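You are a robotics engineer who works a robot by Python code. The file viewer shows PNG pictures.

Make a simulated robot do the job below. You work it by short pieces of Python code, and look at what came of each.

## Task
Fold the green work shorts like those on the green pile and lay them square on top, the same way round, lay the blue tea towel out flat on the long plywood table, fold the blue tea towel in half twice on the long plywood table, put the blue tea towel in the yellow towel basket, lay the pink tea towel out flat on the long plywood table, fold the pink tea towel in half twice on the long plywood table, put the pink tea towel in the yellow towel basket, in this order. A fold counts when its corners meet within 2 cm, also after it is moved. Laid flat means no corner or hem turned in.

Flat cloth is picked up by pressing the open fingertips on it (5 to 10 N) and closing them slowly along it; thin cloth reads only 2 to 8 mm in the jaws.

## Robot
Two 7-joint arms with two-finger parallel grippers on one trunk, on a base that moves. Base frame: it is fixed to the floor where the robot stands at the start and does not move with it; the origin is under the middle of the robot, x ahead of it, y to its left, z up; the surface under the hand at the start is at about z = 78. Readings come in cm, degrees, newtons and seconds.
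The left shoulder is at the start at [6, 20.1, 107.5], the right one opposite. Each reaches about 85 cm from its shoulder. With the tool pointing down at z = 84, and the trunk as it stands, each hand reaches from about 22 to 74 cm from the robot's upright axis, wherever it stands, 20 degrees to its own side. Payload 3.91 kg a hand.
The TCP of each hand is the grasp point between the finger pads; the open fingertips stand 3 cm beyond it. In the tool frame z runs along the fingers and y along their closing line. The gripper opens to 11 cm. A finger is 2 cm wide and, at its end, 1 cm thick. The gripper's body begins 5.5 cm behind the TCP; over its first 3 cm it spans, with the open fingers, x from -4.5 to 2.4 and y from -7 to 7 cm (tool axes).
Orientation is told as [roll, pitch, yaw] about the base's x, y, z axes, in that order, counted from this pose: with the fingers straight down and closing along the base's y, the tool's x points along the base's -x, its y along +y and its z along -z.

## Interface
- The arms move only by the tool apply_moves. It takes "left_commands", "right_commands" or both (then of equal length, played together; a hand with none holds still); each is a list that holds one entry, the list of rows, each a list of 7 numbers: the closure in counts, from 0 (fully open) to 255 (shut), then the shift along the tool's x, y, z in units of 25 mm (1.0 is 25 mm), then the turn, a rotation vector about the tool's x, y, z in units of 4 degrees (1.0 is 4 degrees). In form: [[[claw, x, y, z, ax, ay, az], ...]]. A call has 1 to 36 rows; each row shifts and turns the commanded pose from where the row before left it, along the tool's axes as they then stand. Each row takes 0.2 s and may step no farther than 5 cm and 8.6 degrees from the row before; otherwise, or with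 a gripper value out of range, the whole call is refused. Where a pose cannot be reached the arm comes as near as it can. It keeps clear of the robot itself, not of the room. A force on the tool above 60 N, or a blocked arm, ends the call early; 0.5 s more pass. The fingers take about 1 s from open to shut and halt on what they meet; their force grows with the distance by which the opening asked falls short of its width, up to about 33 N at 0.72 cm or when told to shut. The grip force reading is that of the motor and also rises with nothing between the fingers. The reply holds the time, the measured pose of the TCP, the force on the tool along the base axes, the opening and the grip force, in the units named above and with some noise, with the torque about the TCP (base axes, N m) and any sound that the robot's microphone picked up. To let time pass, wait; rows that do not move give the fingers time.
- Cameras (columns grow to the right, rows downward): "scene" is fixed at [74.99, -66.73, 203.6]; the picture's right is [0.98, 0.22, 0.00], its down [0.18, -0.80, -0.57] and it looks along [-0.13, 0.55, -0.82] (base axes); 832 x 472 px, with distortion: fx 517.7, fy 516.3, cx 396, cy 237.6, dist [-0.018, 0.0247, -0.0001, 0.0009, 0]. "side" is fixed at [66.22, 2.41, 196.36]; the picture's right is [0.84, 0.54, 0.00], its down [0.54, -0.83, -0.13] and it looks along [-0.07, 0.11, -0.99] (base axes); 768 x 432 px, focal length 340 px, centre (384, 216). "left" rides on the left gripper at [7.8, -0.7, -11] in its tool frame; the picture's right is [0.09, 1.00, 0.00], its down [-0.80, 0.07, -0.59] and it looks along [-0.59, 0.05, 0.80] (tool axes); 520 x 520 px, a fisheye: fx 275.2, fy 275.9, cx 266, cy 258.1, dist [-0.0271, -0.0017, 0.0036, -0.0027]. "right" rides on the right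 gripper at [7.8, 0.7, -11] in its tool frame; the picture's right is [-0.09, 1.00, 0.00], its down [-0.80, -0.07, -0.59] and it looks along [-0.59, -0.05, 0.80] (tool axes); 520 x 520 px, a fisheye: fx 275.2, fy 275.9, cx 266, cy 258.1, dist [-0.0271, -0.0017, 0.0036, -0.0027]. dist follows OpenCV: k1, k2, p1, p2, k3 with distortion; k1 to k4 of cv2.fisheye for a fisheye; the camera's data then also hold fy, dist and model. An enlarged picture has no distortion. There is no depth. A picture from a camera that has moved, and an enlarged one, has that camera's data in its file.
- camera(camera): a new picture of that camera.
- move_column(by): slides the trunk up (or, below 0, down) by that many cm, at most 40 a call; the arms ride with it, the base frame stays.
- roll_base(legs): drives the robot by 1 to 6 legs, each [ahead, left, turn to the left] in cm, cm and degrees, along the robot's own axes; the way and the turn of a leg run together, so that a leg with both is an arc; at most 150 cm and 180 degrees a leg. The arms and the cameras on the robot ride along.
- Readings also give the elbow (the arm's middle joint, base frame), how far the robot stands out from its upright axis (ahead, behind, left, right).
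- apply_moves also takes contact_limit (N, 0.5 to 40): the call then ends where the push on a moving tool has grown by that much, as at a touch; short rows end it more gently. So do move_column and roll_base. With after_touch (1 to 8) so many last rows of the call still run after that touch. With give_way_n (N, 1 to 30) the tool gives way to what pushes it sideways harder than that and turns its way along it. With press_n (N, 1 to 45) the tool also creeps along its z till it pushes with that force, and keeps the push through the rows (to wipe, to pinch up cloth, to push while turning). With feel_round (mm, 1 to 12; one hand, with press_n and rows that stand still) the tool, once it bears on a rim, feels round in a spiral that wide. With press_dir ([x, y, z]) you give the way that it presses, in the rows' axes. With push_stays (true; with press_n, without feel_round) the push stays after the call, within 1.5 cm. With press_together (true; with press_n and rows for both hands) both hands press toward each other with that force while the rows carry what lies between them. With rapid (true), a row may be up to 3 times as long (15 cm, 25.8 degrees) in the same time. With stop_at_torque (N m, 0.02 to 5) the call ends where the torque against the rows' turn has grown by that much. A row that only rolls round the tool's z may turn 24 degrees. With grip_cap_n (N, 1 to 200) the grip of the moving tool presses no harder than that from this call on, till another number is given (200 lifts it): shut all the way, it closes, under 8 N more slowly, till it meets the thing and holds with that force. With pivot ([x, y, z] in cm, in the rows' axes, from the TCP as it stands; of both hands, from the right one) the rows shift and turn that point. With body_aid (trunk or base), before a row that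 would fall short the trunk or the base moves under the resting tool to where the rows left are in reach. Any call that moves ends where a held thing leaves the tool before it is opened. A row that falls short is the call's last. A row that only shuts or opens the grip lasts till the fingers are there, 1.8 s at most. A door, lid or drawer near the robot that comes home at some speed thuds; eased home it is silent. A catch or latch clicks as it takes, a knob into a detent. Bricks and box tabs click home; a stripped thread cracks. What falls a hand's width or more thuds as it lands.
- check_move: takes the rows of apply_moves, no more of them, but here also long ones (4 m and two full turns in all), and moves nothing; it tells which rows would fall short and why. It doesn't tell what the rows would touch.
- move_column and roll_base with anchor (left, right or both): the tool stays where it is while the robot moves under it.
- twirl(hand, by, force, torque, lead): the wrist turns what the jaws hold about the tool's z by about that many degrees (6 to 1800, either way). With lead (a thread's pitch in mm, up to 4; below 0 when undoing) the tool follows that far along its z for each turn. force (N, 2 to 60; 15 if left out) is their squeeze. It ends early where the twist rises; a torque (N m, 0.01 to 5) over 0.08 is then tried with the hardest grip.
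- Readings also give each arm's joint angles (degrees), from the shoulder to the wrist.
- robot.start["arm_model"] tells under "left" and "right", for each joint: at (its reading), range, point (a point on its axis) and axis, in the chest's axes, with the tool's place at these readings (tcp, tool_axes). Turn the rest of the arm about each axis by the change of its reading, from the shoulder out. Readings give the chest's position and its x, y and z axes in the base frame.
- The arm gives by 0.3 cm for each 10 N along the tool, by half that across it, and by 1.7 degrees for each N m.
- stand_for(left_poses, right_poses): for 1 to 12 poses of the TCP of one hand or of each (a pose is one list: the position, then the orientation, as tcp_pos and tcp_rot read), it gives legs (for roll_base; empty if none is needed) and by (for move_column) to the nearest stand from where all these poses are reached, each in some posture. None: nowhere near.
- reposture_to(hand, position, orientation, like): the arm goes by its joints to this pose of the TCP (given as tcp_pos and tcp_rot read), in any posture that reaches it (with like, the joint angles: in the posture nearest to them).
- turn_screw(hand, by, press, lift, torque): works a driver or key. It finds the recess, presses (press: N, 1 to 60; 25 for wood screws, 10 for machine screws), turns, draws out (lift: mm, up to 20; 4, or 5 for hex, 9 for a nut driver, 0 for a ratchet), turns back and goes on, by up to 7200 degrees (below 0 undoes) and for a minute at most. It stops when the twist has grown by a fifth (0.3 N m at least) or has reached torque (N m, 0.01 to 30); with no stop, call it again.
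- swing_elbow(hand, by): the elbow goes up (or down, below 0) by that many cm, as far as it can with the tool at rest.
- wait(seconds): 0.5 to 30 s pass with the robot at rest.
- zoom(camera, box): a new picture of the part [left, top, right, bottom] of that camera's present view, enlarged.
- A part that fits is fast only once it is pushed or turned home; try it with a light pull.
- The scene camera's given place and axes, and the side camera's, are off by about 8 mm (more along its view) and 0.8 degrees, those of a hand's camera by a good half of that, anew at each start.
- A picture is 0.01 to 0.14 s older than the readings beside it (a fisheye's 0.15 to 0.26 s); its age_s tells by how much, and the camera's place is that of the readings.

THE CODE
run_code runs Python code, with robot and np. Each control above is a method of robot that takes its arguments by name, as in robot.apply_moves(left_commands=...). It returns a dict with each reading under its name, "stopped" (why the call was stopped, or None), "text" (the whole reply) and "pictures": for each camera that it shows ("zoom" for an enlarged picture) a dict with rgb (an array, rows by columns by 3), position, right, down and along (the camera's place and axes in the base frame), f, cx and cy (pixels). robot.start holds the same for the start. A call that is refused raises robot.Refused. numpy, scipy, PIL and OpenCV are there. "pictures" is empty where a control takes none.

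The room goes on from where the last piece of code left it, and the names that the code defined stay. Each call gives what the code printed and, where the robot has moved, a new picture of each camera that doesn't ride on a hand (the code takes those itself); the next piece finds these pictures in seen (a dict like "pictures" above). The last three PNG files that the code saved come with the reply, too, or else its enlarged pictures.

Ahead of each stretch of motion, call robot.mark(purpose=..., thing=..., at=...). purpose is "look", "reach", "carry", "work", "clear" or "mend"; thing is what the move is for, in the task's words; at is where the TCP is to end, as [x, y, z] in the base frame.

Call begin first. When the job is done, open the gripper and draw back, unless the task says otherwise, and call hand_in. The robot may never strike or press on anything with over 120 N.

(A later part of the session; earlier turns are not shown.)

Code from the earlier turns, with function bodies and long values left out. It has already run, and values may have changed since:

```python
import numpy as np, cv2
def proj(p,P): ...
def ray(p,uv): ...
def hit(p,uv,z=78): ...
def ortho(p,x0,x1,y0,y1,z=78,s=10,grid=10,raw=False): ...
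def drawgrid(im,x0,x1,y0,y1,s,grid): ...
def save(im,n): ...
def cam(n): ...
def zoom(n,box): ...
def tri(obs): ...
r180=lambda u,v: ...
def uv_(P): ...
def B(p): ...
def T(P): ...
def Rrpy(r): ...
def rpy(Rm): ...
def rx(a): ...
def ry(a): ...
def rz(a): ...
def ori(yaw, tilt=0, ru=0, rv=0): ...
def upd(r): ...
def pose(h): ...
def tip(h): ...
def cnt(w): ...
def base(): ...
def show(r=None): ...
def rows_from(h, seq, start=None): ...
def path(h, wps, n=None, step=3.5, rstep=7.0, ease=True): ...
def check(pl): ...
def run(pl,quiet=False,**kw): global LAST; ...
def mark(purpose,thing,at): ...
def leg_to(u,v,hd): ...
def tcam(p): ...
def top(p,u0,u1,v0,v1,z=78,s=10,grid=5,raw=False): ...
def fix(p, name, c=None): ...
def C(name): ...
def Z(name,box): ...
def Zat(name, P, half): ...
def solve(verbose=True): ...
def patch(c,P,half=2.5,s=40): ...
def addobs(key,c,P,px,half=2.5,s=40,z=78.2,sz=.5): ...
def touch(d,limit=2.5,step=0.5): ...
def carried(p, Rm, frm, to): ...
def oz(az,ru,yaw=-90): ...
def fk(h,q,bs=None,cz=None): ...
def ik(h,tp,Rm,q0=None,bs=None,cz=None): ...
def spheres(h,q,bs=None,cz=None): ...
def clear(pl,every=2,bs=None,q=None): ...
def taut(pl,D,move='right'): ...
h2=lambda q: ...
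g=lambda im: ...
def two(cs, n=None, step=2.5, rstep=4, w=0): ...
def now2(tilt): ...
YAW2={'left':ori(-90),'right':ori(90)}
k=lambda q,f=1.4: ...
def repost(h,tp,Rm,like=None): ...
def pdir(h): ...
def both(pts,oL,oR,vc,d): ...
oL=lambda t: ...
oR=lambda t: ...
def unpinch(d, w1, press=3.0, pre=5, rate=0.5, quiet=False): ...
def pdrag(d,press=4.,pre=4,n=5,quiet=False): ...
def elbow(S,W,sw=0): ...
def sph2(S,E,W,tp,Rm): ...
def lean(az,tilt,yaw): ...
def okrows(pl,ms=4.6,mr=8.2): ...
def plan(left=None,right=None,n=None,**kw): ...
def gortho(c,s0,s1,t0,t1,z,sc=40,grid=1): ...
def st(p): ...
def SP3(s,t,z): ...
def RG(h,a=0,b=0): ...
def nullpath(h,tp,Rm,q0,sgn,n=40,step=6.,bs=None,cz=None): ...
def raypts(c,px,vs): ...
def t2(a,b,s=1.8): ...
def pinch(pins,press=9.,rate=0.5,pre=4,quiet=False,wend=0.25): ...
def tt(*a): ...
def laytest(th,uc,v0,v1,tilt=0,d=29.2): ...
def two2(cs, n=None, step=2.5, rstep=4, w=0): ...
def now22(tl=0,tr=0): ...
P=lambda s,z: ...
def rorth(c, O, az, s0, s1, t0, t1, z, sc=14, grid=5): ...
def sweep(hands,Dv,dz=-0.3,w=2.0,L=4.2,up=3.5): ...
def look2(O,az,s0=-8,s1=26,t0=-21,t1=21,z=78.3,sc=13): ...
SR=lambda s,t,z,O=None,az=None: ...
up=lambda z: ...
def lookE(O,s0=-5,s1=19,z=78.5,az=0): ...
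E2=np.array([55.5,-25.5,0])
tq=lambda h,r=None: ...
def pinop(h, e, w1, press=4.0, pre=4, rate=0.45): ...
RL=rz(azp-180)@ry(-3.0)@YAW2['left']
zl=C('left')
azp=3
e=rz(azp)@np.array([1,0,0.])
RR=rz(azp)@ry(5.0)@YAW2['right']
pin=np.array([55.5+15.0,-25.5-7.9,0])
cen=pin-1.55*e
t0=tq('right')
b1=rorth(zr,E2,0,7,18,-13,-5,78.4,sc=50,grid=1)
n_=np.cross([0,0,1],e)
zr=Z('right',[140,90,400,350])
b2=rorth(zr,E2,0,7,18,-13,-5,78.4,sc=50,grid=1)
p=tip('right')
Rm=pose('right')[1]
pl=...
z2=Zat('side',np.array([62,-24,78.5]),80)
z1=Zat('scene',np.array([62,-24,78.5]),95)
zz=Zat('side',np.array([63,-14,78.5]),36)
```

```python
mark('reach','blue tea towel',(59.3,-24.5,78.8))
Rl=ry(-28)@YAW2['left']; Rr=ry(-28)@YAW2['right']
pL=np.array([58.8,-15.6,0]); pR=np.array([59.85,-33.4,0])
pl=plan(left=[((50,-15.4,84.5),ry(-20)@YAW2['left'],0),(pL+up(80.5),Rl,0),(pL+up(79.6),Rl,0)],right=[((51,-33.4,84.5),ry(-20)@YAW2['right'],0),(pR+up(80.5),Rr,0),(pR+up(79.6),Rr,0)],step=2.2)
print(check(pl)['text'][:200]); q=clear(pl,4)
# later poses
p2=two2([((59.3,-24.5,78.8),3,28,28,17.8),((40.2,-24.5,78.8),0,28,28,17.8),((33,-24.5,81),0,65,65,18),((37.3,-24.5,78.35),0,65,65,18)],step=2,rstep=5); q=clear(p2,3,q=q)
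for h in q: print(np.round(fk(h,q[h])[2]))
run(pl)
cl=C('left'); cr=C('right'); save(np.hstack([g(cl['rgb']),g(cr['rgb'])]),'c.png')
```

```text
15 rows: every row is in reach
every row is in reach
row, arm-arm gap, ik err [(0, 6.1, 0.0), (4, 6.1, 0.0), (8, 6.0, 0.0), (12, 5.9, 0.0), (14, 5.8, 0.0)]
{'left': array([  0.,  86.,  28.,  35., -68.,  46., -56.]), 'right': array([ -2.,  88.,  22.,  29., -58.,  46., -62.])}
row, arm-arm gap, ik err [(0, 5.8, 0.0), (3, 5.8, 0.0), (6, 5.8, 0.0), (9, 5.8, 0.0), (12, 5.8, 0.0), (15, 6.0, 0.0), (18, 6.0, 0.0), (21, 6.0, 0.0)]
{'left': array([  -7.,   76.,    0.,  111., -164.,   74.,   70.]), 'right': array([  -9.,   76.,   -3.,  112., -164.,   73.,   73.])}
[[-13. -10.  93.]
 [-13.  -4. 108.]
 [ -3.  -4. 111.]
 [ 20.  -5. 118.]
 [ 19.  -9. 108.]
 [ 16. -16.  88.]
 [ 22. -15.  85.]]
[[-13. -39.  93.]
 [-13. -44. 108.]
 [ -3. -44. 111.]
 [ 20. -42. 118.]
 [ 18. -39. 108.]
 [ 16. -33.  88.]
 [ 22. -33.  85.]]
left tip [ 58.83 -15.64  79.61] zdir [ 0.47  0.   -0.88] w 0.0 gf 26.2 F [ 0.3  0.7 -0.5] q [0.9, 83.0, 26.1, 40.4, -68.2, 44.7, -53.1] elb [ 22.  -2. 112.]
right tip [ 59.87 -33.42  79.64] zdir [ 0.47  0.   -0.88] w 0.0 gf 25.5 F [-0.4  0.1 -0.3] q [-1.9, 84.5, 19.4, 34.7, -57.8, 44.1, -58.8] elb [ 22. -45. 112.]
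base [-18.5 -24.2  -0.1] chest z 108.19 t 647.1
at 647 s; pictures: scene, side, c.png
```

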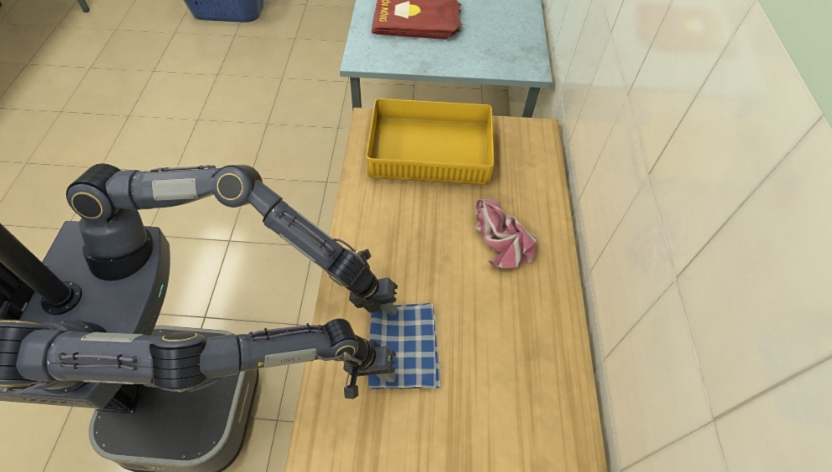

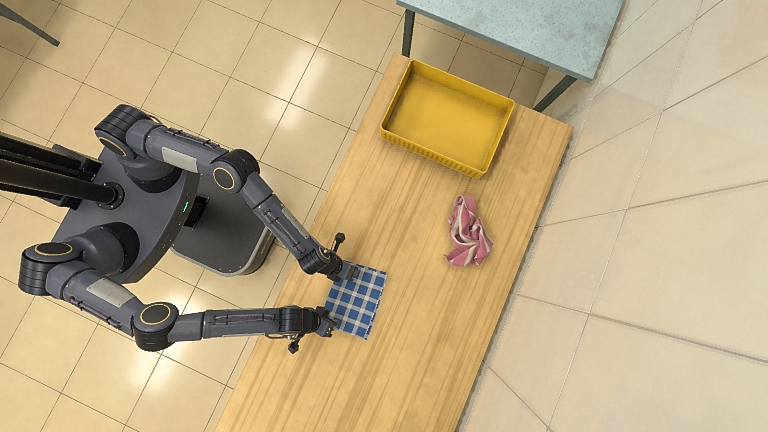

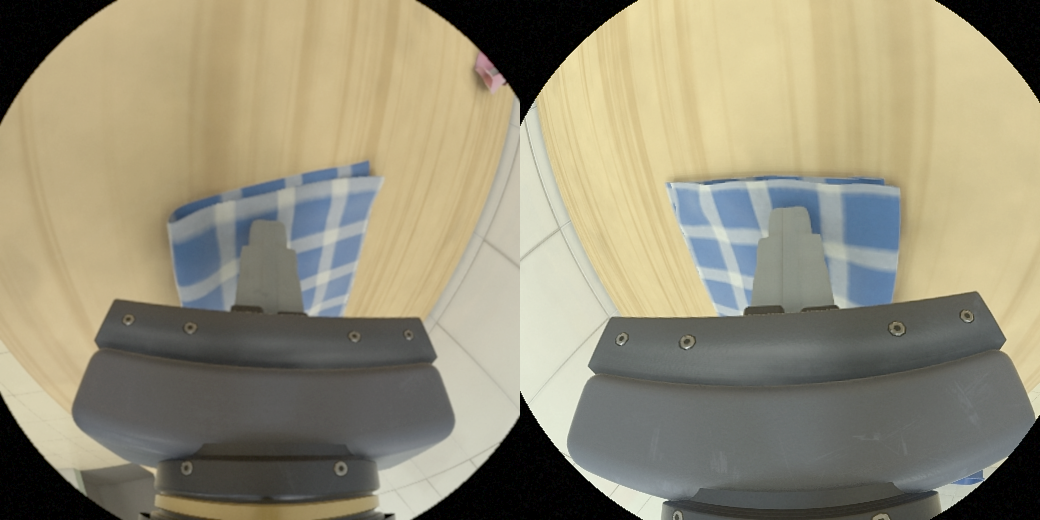

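```python
mark('carry','blue tea towel',(40.2,-24.5,78.8))
touch({'left':pL+up(78.2),'right':pR+up(78.2)},limit=2.0,step=0.3)
def edgeview(name='b.png',sc=30):
    cl=C('left'); cr=C('right'); O=(tip('left')+tip('right'))/2
    save(np.hstack([rorth(cl,O,0,-8,14,6,16,78.5,sc=sc,grid=1),rorth(cr,O,0,-8,14,-16,-6,78.5,sc=sc,grid=1)]),name); return cl,cr
O=(tip('left')+tip('right'))/2; z2=Zat('side',O+np.array([3,0,0]),80); A0=rorth(z2,O,0,-8,14,-14,14,78.5,sc=20,grid=2)
pdrag({'left':np.array([-6.6,0,0]),'right':np.array([-7.0,0,0])},press=4.,pre=3,n=8)
O=(tip('left')+tip('right'))/2; z2=Zat('side',O+np.array([3,0,0]),80); A1=rorth(z2,O,0,-8,14,-14,14,78.5,sc=20,grid=2)
save(np.hstack([A0,A1]),'a.png'); cl,cr=edgeview()
```

```text
STOPPED: stopped in row 5 (right hand): the force on the tool changed by as much as was asked; the commanded pose now lies on the row's line, as far along as the tool got
left tip [ 58.86 -15.53  78.86] zdir [ 0.47  0.   -0.88] w 0.0 gf 25.4 F [0.5 0.9 0.9] q [1.0, 83.9, 25.8, 39.8, -68.2, 44.1, -53.2] elb [ 22.  -2. 111.]
right tip [ 59.88 -33.43  78.95] zdir [ 0.47 -0.   -0.88] w 0.0 gf 25.5 F [0.6 0.  1. ] q [-1.8, 85.3, 19.2, 34.2, -57.7, 43.6, -58.9] elb [ 22. -45. 111.]
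base [-18.5 -24.2  -0.1] chest z 108.19 t 648.5
left tip [ 53.09 -15.63  78.77] zdir [ 0.49 -0.   -0.87] w 0.0 gf 25.4 F [ 3.7  0.5 18. ] q [0.8, 73.8, 17.3, 63.1, -75.5, 34.8, -33.5] elb [ 20.  -1. 117.]
right tip [ 53.83 -33.35  78.85] zdir [ 0.49  0.   -0.87] w 0.0 gf 25.5 F [ 4.6  0.2 16.6] q [-3.4, 73.9, 9.3, 60.6, -64.4, 31.4, -38.9] elb [ 20. -46. 118.]
base [-18.5 -24.2  -0.1] chest z 108.22 t 651.1
at 651 s; pictures: scene, side, a.png, b.png
```

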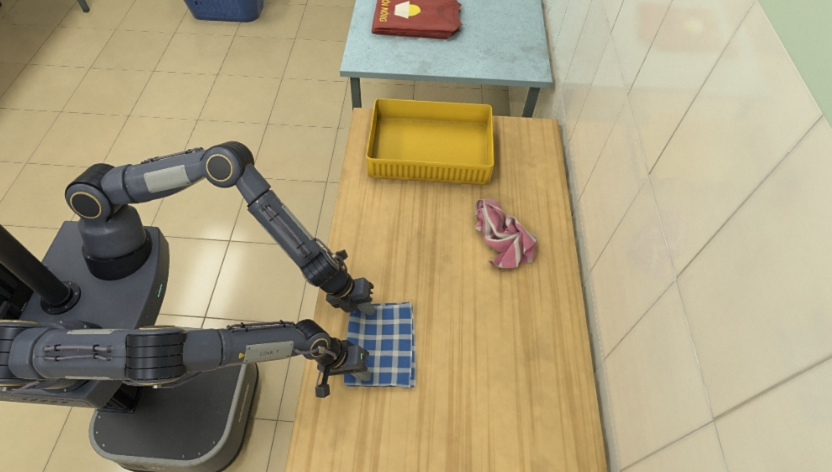

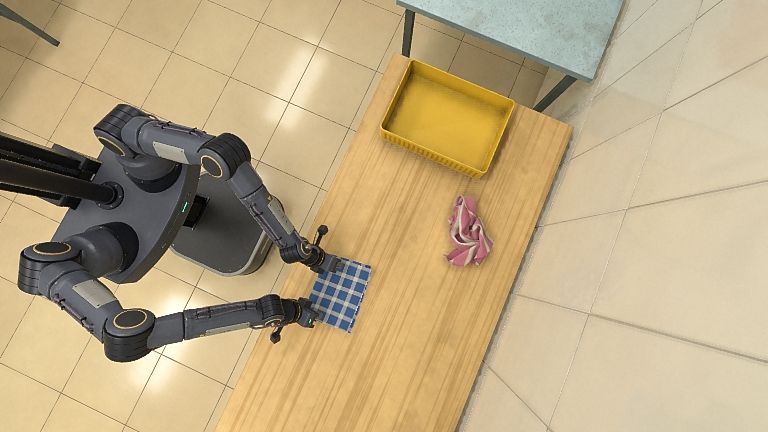

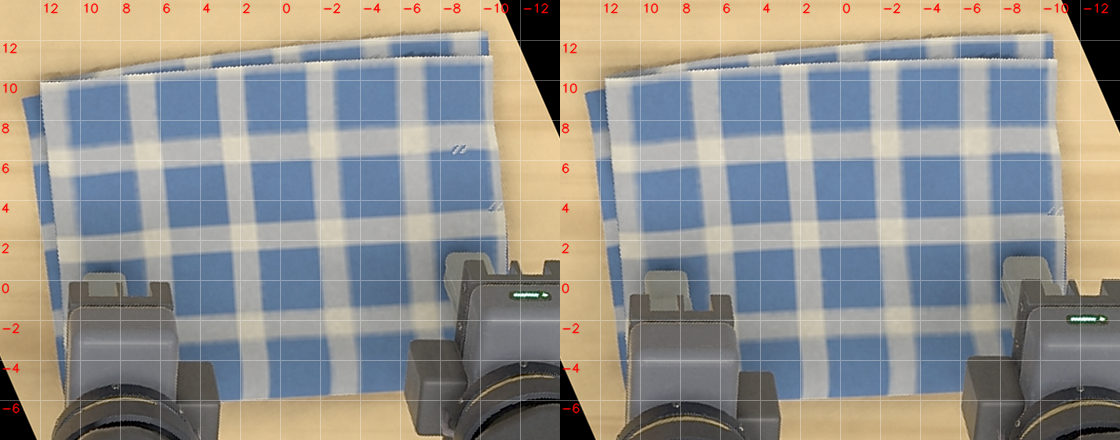

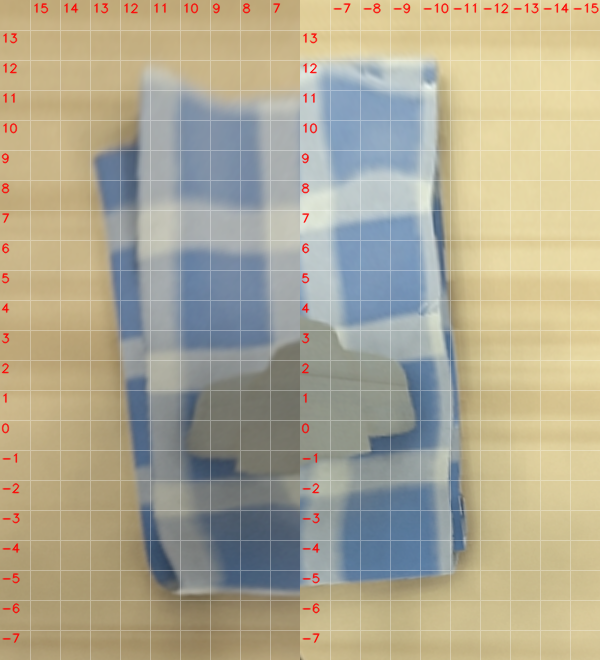

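```python
a=tip('left'); b_=tip('right')
pl=plan(left=[((a[0]-0.3,a[1],78.76),Rl,0),((40.05,a[1],78.76),Rl,0)],right=[((b_[0]-0.3,b_[1],78.85),Rr,0),((40.15,b_[1],78.85),Rr,0)],step=1.1)
run(pl)
O=(tip('left')+tip('right'))/2; z2=Zat('side',O+np.array([3,0,0]),80); A1=rorth(z2,O,0,-8,14,-14,14,78.5,sc=20,grid=2); save(A1,'a.png')
cl,cr=edgeview(); 
zl=Z('left',[120,120,340,340]); zr=Z('right',[200,100,420,320]); save(np.hstack([g(zl['rgb']),g(zr['rgb'])]),'c.png')
```

```text
left tip [ 39.94 -15.66  78.74] zdir [ 0.46  0.   -0.89] w 0.0 gf 25.4 F [ 4.1  0.2 13.6] q [-5.7, 60.6, 6.7, 96.6, -99.3, 27.5, 6.2] elb [ 17.  -1. 125.]
right tip [ 40.04 -33.33  78.83] zdir [ 0.47 -0.   -0.88] w 0.0 gf 25.4 F [ 3.6  0.4 13.8] q [-21.0, 61.5, -13.9, 96.4, -90.1, 13.2, 8.9] elb [ 16. -40. 127.]
base [-18.5 -24.2  -0.1] chest z 108.26 t 654.4
at 655 s; pictures: scene, side, a.png, b.png, c.png
```

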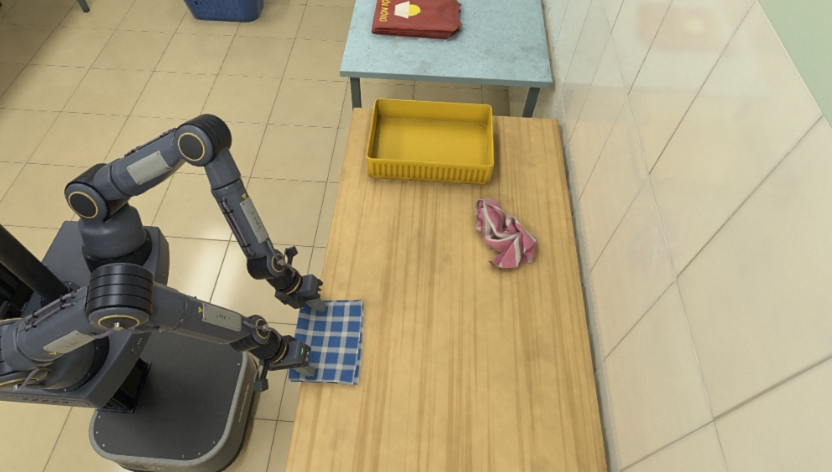

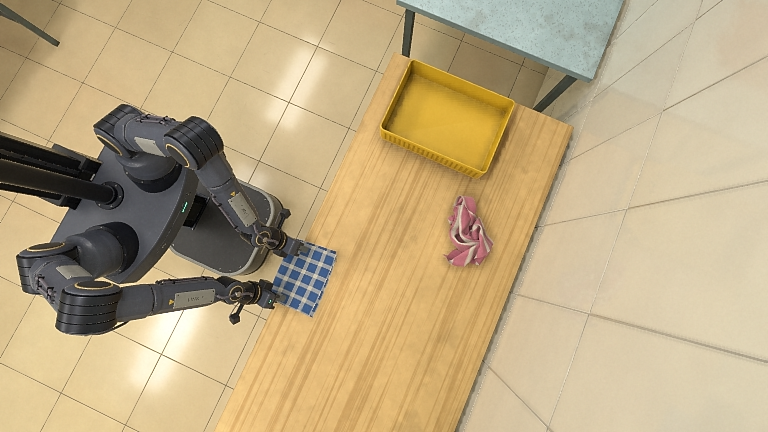

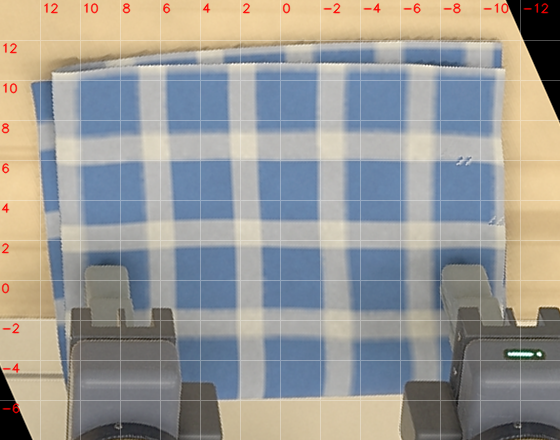

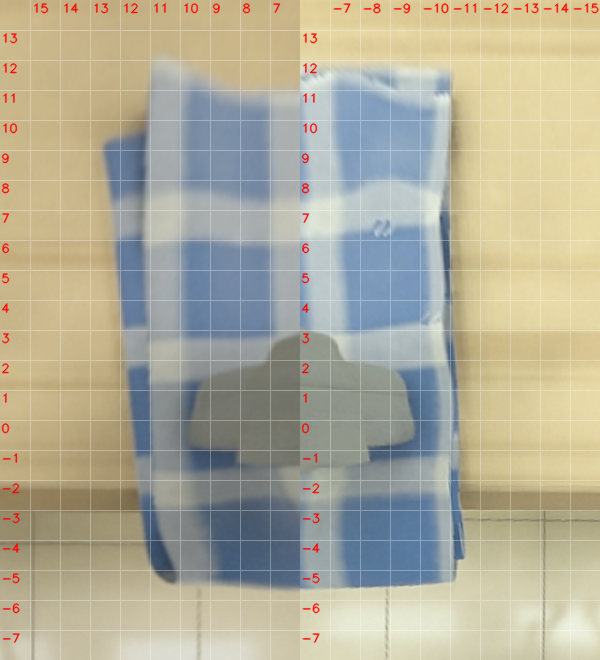

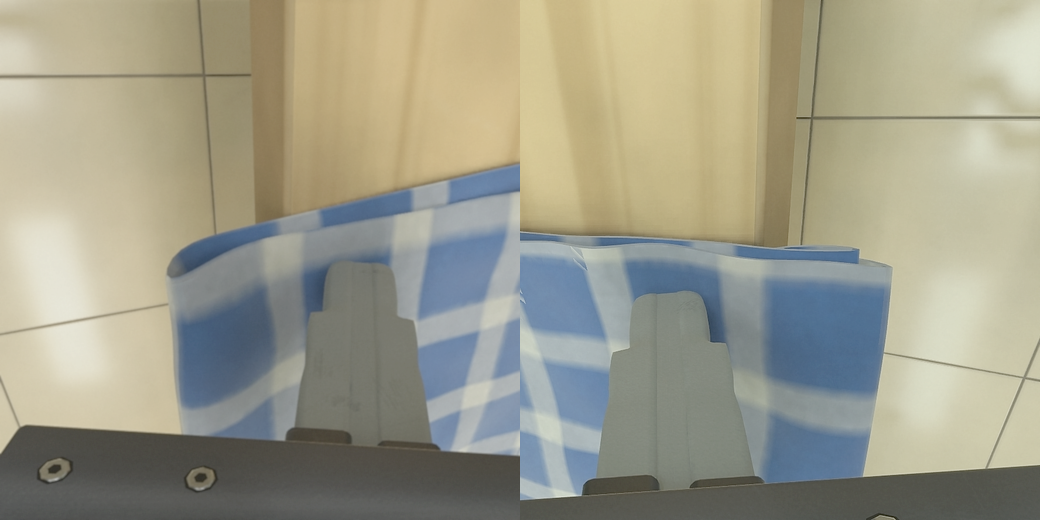

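```python
mark('reach','blue tea towel',(37.2,-24.5,78.45))
pl=plan(left=[((39.3,-15.6,81.0),Rl,0),((35,-15.6,84.0),Rl,4.0)],right=[((39.4,-33.4,81.0),Rr,0),((35,-33.4,84.0),Rr,4.0)],step=1.2)
run(pl)
r=upd(robot.swing_elbow(hand='right',by=-12)); r=upd(robot.swing_elbow(hand='left',by=-11)); show(r)
p2=two2([now22(28,28),((31.5,-24.5,82.6),0,50,50,17.8),((32.6,-24.5,80.6),0,65,65,17.8),((37.2,-24.5,78.45),0,65,65,17.8)],step=1.5,rstep=5)
print(check(p2)['text'][:300]); q=clear(p2,3)
for h in q: print(np.round(fk(h,q[h])[2]).tolist())
```

```text
left tip [ 34.76 -15.59  83.37] zdir [ 0.46  0.   -0.89] w 4.0 gf 0.1 F [ 0.1  0.6 -0.8] q [-8.3, 50.5, 8.0, 109.1, -98.4, 30.0, 10.4] elb [ 14.  -0. 130.]
right tip [ 34.84 -33.47  83.39] zdir [ 0.46  0.01 -0.89] w 4.0 gf 0.0 F [-0.2  0.  -0.6] q [-25.6, 51.1, -14.4, 109.1, -92.8, 14.2, 13.7] elb [ 12. -41. 132.]
base [-18.5 -24.2  -0.1] chest z 108.24 t 656.9
left tip [ 34.78 -15.58  83.37] zdir [ 0.46  0.   -0.89] w 4.0 gf 0.0 F [ 0.1  0.2 -0.1] q [21.4, 63.9, 47.7, 109.1, -110.4, 59.8, -0.4] elb [ 16.  11. 118.]
right tip [ 34.82 -33.48  83.34] zdir [ 0.46  0.01 -0.89] w 4.0 gf 0.0 F [ 0.1 -0.1 -0.5] q [18.6, 60.7, 42.7, 109.2, -108.3, 54.4, 0.7] elb [ 16. -59. 120.]
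base [-18.5 -24.2  -0.1] chest z 108.18 t 660.2
13 rows: every row is in reach
every row is in reach
row, arm-arm gap, ik err [(0, 5.9, 0.0), (3, 5.8, 0.0), (6, 5.8, 0.0), (9, 5.8, 0.0), (12, 5.8, 0.0)]
{'left': array([  -7.,   76.,    1.,  112., -164.,   74.,   69.]), 'right': array([  -9.,   75.,   -2.,  112., -164.,   73.,   72.])}
[[-13.0, -10.0, 93.0], [-13.0, -4.0, 108.0], [-3.0, -4.0, 111.0], [20.0, -5.0, 117.0], [19.0, -8.0, 108.0], [16.0, -16.0, 88.0], [22.0, -16.0, 85.0]]
[[-13.0, -39.0, 93.0], [-13.0, -44.0, 108.0], [-3.0, -44.0, 111.0], [20.0, -43.0, 118.0], [18.0, -40.0, 108.0], [16.0, -33.0, 88.0], [22.0, -33.0, 85.0]]
at 660 s; pictures: scene, side
```

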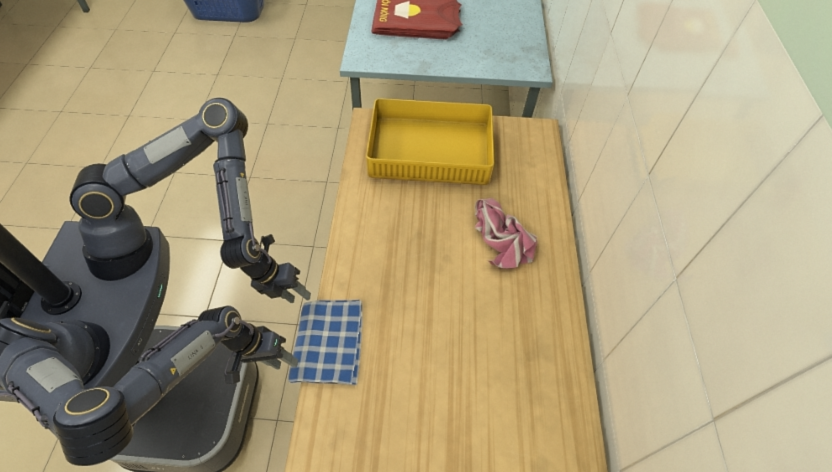

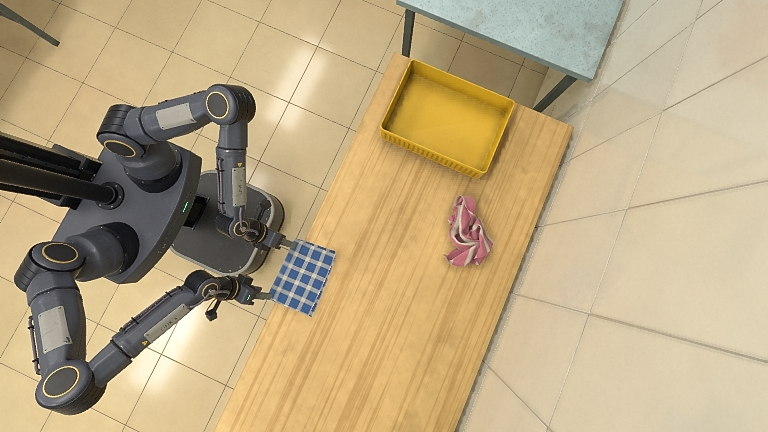

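```python
pl=two2([now22(28,28),((32.4,-24.5,82.6),0,46,46,17.9),((32.4,-24.5,81.3),0,58,58,18.0),((33.4,-24.5,80.7),0,58,58,18.0)],step=1.2,rstep=4.5,w=4.6)
run(pl)
cl=C('left'); cr=C('right'); 
zl=Z('left',[150,110,390,350]); zr=Z('right',[150,100,390,340]); save(np.hstack([g(zl['rgb']),g(zr['rgb'])]),'c.png')
zz=Zat('scene',np.array([36,-30,79]),50); save(g(zz['rgb']),'b.png')
```

```text
left tip [ 33.41 -15.52  80.74] zdir [ 0.85 -0.   -0.53] w 4.59 gf 0.0 F [ 0.8  0.8 -0.3] q [15.7, 74.1, 26.9, 122.3, -163.9, 79.1, 42.6] elb [ 19.   7. 114.]
right tip [ 33.4  -33.54  80.7 ] zdir [ 0.85 -0.   -0.53] w 4.59 gf 0.0 F [-0.5 -0.4 -1.3] q [16.9, 74.7, 28.0, 122.3, -164.2, 79.6, 41.6] elb [ 19. -57. 113.]
base [-18.5 -24.2  -0.1] chest z 108.3 t 662.7
at 663 s; pictures: scene, side, c.png, b.png
```

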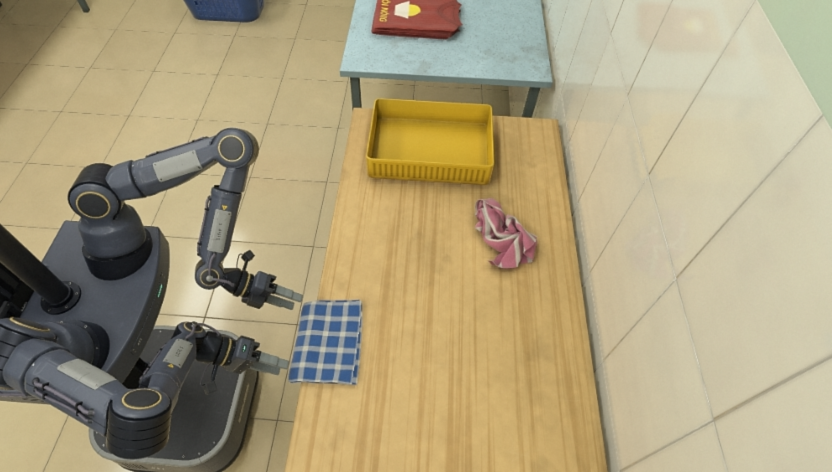

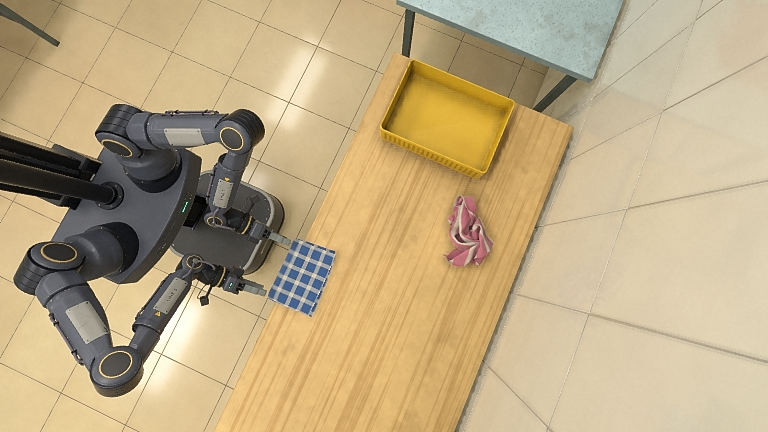

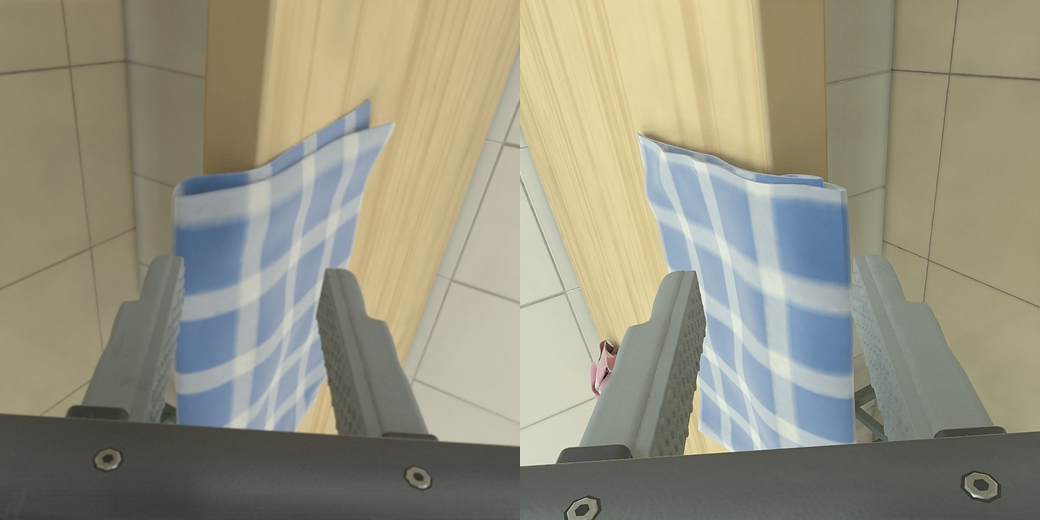

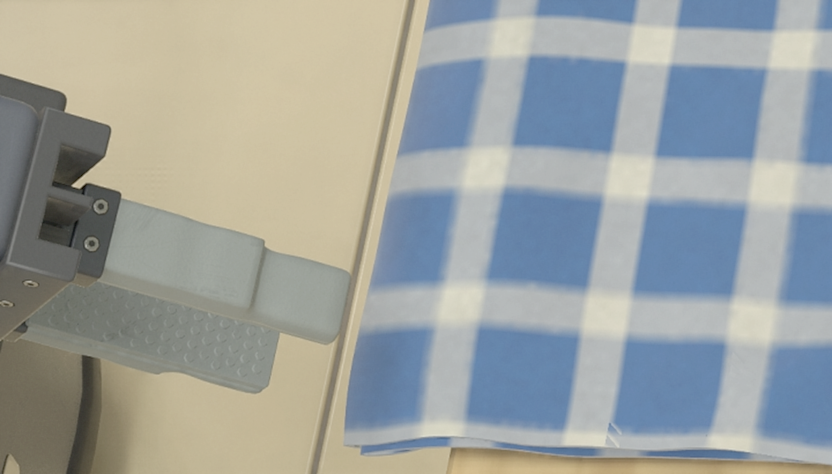

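```python
zs=Zat('side',np.array([36,-24.5,78.5]),66); save(g(zs['rgb']),'a.png')
zs2=Zat('scene',np.array([38,-24.5,78.5]),85); save(g(zs2['rgb']),'b.png')
for c,px in((zl,(174,192)),(zl,(179,182)),(zr,(847-520,190))):
    for z in(77,77.5,78,78.5): print(np.round(hit(c,px,z),2),end=' ')
    print()
print('right nose',tri([(zr,(847-520,190)),(zz,(346,445))]))
```

```text
[ 34.14 -13.45  77.  ] [ 33.53 -13.14  77.5 ] [ 32.92 -12.83  78.  ] [ 32.31 -12.53  78.5 ] 
[ 34.42 -13.16  77.  ] [ 33.79 -12.87  77.5 ] [ 33.17 -12.57  78.  ] [ 32.55 -12.28  78.5 ] 
[ 34.67 -35.48  77.  ] [ 34.08 -35.74  77.5 ] [ 33.48 -36.    78.  ] [ 32.88 -36.26  78.5 ] 
right nose (array([ 34.45904972, -35.7087996 ,  77.14880403]), [0.13, 0.13])
at 663 s; pictures: a.png, b.png
```

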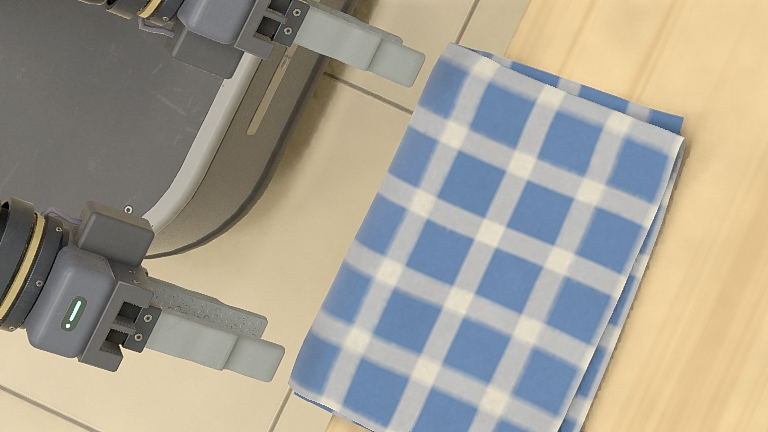

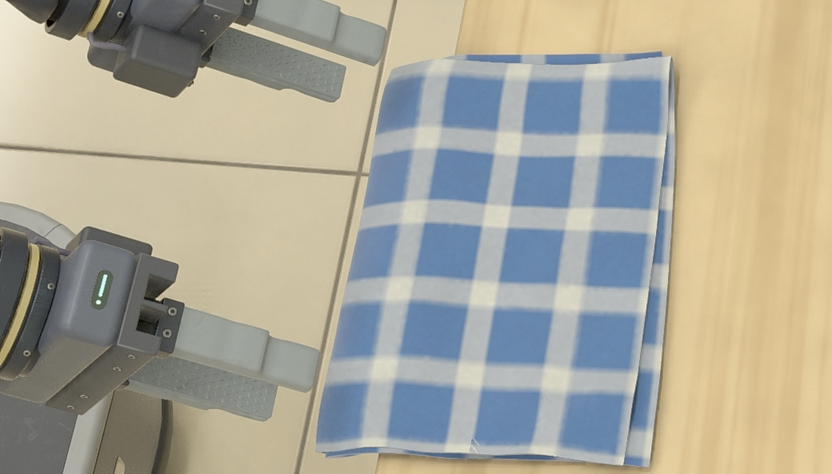

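```python
def edgegrip(vs,tilt,u0,z0,w0,uend,zend):
    d=np.array([np.sin(np.radians(tilt)),0,-np.cos(np.radians(tilt))]); c=np.array([-d[2],0,d[0]]); Rm={h:ry(-tilt)@YAW2[h] for h in vs}
    mid={h:np.array([u0,v,z0])+c*w0/2 for h,v in vs.items()}
    p1=plan(**{h:[(mid[h]-d*4.8,Rm[h],w0),(mid[h],Rm[h],w0)] for h in vs},step=0.8)
    f=np.array([.08,.2,.34,.48,.62,.75,.86]); p2={}
    for h,v in vs.items():
        lo0=np.array([u0,v,z0]); lo1=np.array([uend,v,zend]); s=[]
        for a in f: w=w0+(0.5-w0)*a; s.append((lo0+(lo1-lo0)*a+c*w/2,Rm[h],max(w,1.3)))
        s+=[(lo0+(lo1-lo0)*.95+c*.4,Rm[h],0)]+[(lo1+c*.25,Rm[h],0)]*3; p2[h]=s
    return p1,p2
p1,p2=edgegrip({'left':-15.5,'right':-33.4},58,36.55,74.75,6.0,37.0,78.3)
print(check(p1)['text'][:200],check(p2)['text'][:200])
run(p1)
zl=Z('left',[150,110,390,350]); zr=Z('right',[150,100,390,340]); save(np.hstack([g(zl['rgb']),g(zr['rgb'])]),'c.png')
zz=Zat('scene',np.array([36,-30,79]),50); save(g(zz['rgb']),'b.png')
```

```text
10 rows: every row is in reach
11 rows: every row is in reach
every row is in reach every row is in reach
left tip [ 38.21 -15.41  77.24] zdir [ 0.85  0.01 -0.53] w 6.04 gf 0.1 F [ 0.8  0.7 -0.1] q [8.2, 74.9, 16.9, 111.0, -163.7, 69.4, 50.5] elb [ 20.   3. 115.]
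right tip [ 38.11 -33.35  77.33] zdir [ 0.85  0.   -0.53] w 6.01 gf 0.1 F [-0.3 -0.4 -1.3] q [9.0, 74.8, 18.0, 111.2, -163.8, 68.8, 49.0] elb [ 20. -52. 115.]
base [-18.5 -24.2  -0.1] chest z 107.99 t 664.9
at 665 s; pictures: scene, side, c.png, b.png
```

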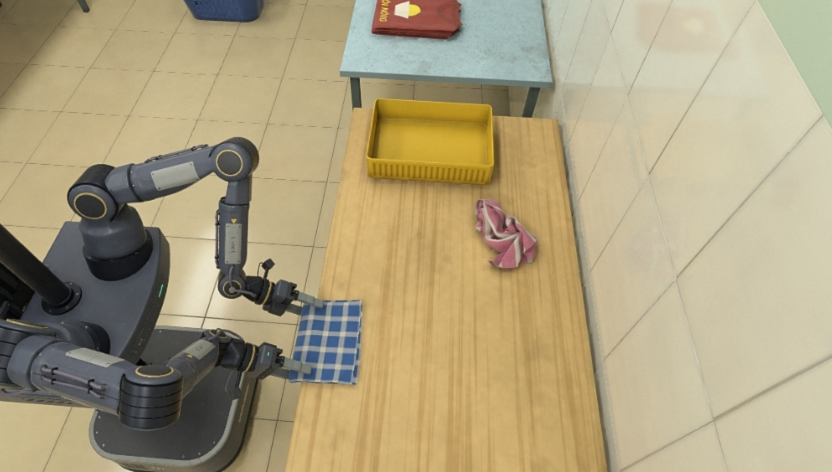

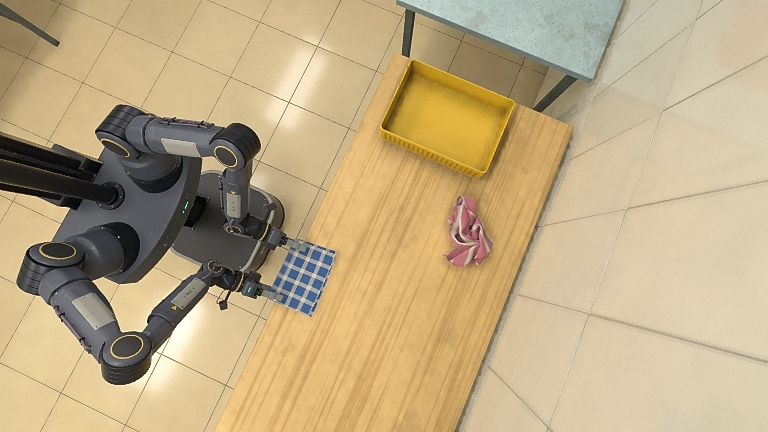

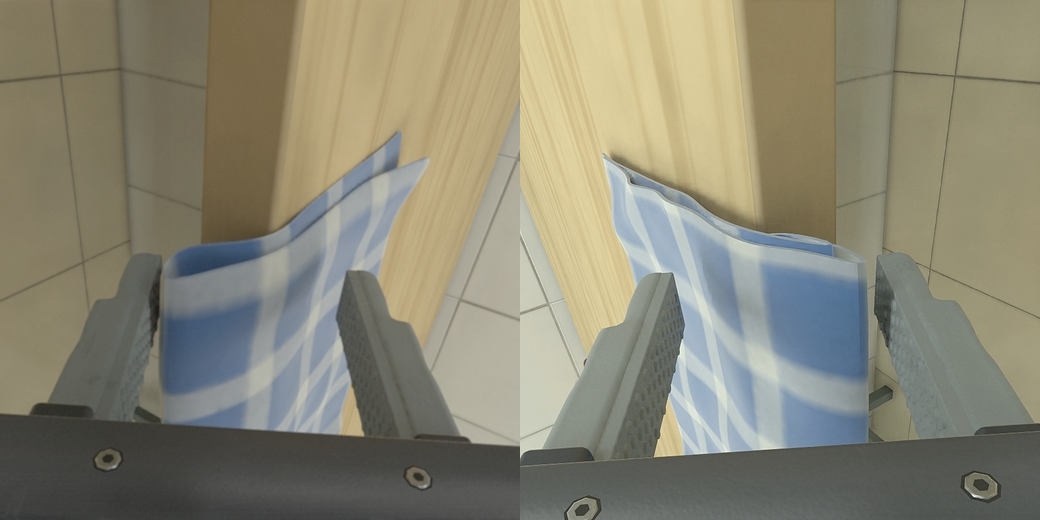

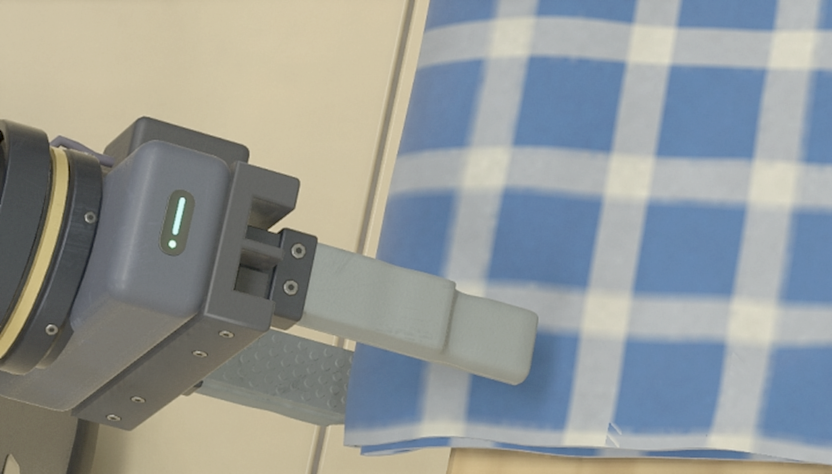

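```python
mark('carry','blue tea towel',(37.1,-24.5,78.5))
run(p2)
O=(tip('left')+tip('right'))/2; z2=Zat('side',O+np.array([7,0,0]),80); z1=Zat('scene',O+np.array([7,0,0]),95)
save(np.hstack([rorth(z2,O,0,-5,17,-14,14,78.5,sc=20,grid=2),rorth(z1,O,0,-5,17,-14,14,78.5,sc=20,grid=2)]),'a.png')
zl=Z('left',[150,110,390,350]); zr=Z('right',[150,100,390,340]); save(np.hstack([g(zl['rgb']),g(zr['rgb'])]),'c.png')
```

```text
left tip [ 37.06 -15.54  78.49] zdir [ 0.85 -0.   -0.53] w 1.3 gf 32.9 F [1.6 0.6 0.1] q [7.8, 73.1, 17.5, 114.1, -162.6, 70.3, 50.4] elb [ 20.   3. 116.]
right tip [ 37.32 -33.4   78.76] zdir [ 0.86 -0.   -0.51] w 0.5 gf 32.6 F [ 1.4 -0.3  4.4] q [8.0, 73.5, 17.6, 113.9, -163.7, 71.3, 50.6] elb [ 20. -52. 116.]
base [-18.5 -24.2  -0.1] chest z 108.15 t 667.2
at 667 s; pictures: scene, side, a.png, c.png
```

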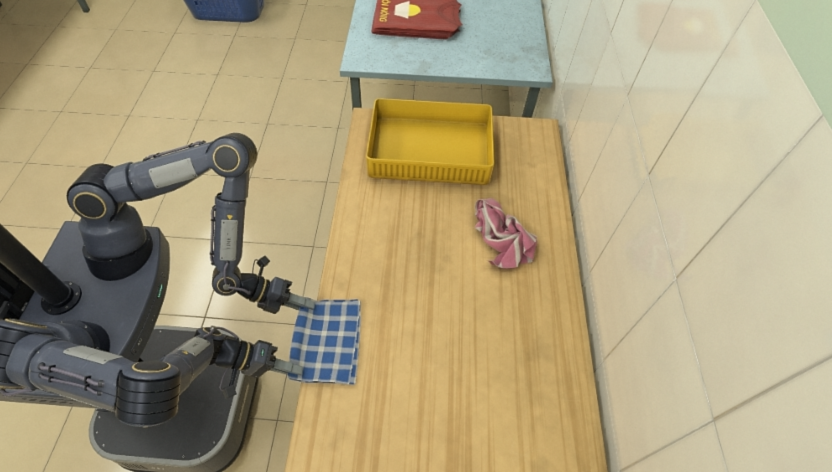

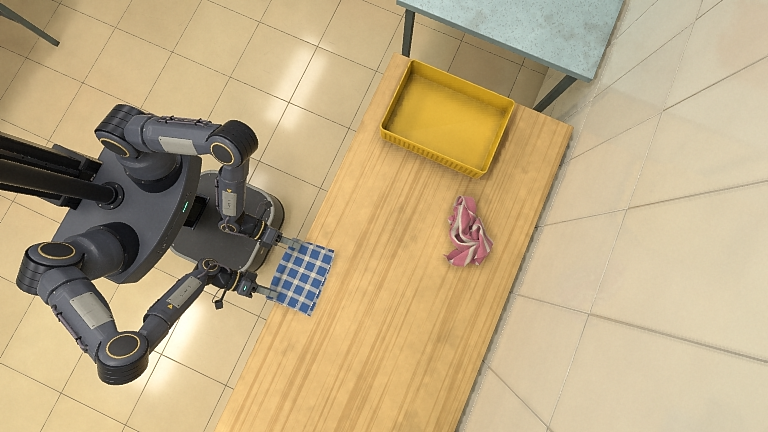

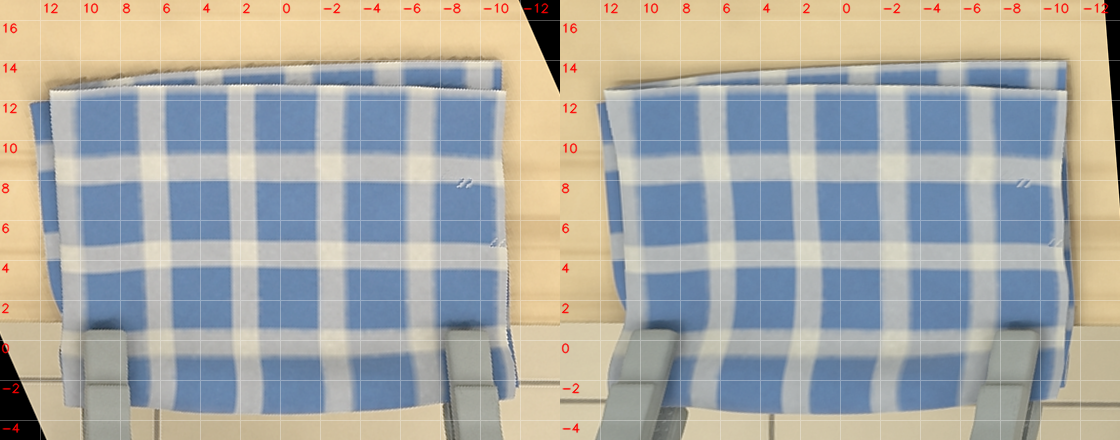

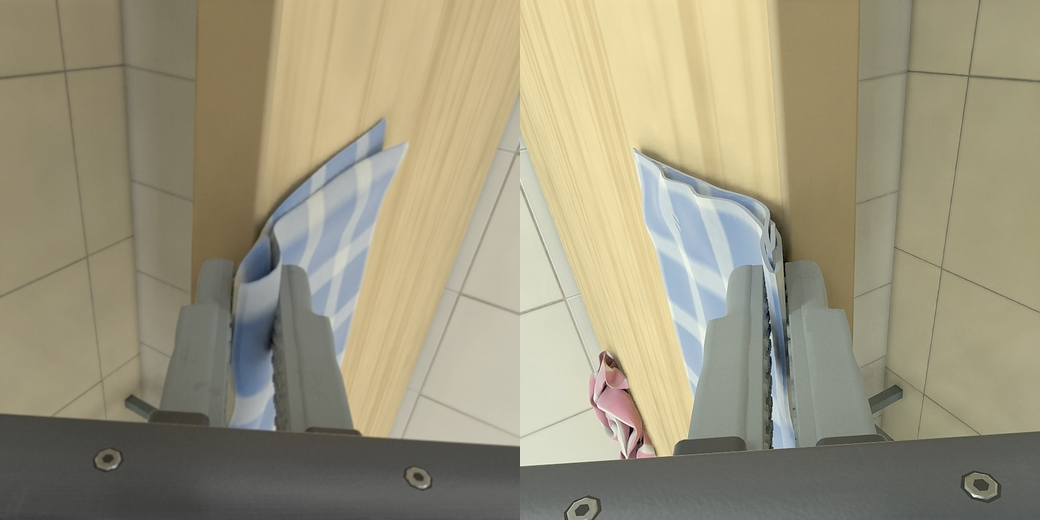

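```python
mark('carry','blue tea towel',(67,48,80))
d2=17.85
cs=[now22(58,58),((37.6,-24.5,82),0,55,55,d2),((41,-24.5,89),0,40,40,d2),((43.5,-24.5,96),0,25,25,d2),((44,-24.5,104),0,12,12,d2)]
pl=two2(cs,step=1.5,rstep=3.5); print(check(pl)['text'][:200])
run(pl,grip_cap_n=12)
zl=Z('left',[130,70,390,330]); zr=Z('right',[150,60,410,320]); save(np.hstack([g(zl['rgb']),g(zr['rgb'])]),'c.png')
zz=Zat('scene',np.array([44,-24.5,96]),80); save(g(zz['rgb']),'b.png')
```

```text
20 rows: every row is in reach
every row is in reach
left tip [ 44.04 -15.56 104.06] zdir [ 0.21 -0.   -0.98] w 1.46 gf 13.6 F [-0.5 -0.3 -0.5] q [-0.5, 49.3, 36.4, 63.7, -51.8, 76.7, -52.4] elb [ 14.   3. 129.]
right tip [ 44.21 -33.35 103.68] zdir [ 0.19  0.   -0.98] w 0.5 gf 12.8 F [-0.1 -0.1 -0.7] q [-0.9, 50.6, 36.1, 61.7, -51.4, 78.1, -53.5] elb [ 14. -52. 128.]
base [-18.5 -24.2  -0.1] chest z 108.21 t 671.7
at 673 s; pictures: scene, side, c.png, b.png
```

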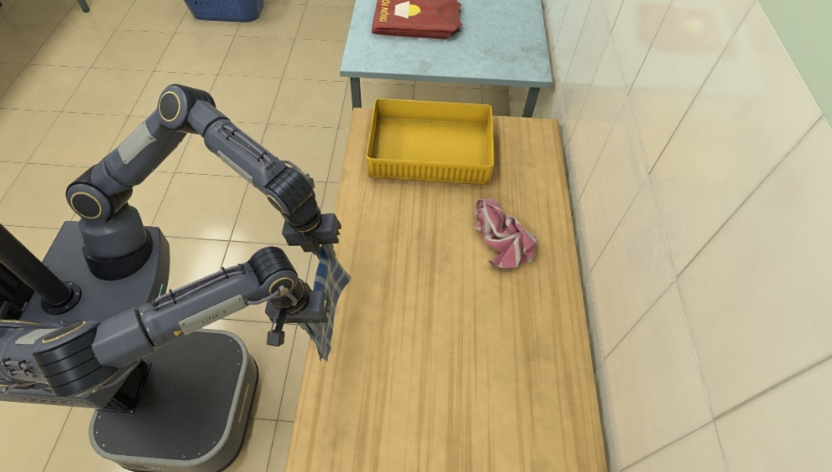

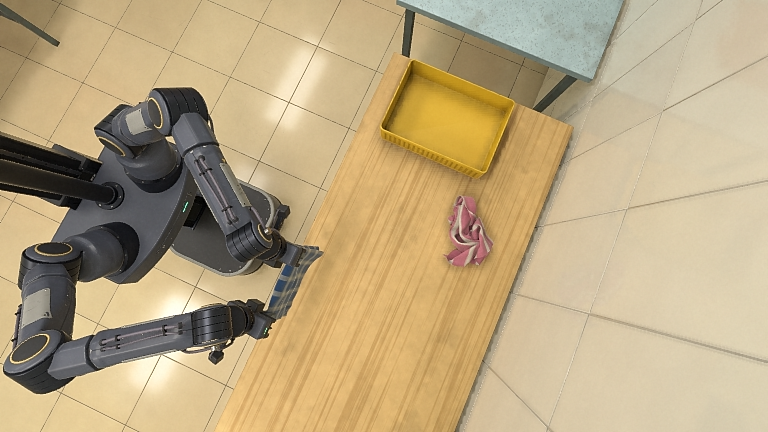

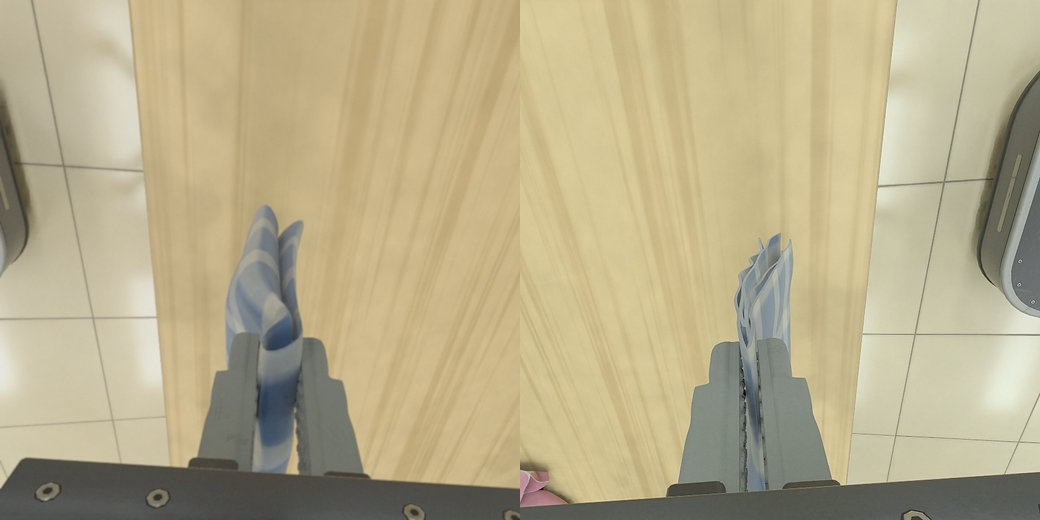

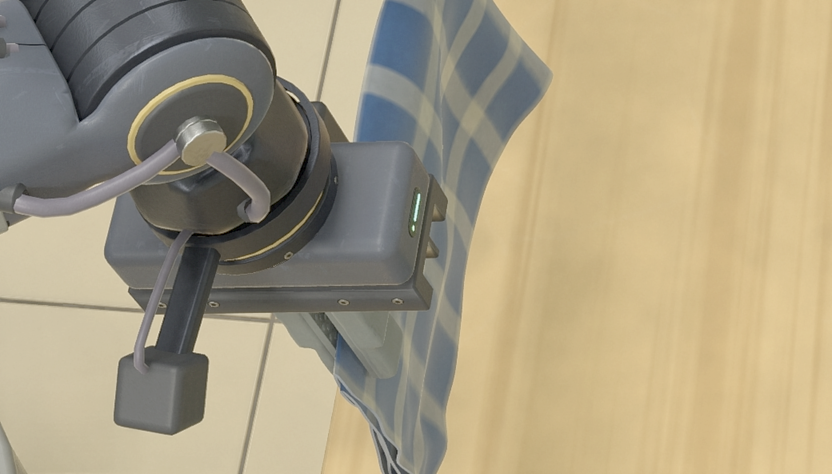

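```python
zb=Zat('side',np.array([64,48,83]),110); zc=Zat('scene',np.array([64,48,83]),95)
o=[np.array(ortho(dict(c,rgb=g(c['rgb'])),36,92,26,72,z,s=10,grid=5)) for z in(88,78.5) for c in(zb,zc)]
save(np.vstack([np.hstack(o[:2]),np.hstack(o[2:])]),'a.png'); save(g(zb['rgb']),'b.png')
```

```text
at 673 s; pictures: a.png, b.png
```

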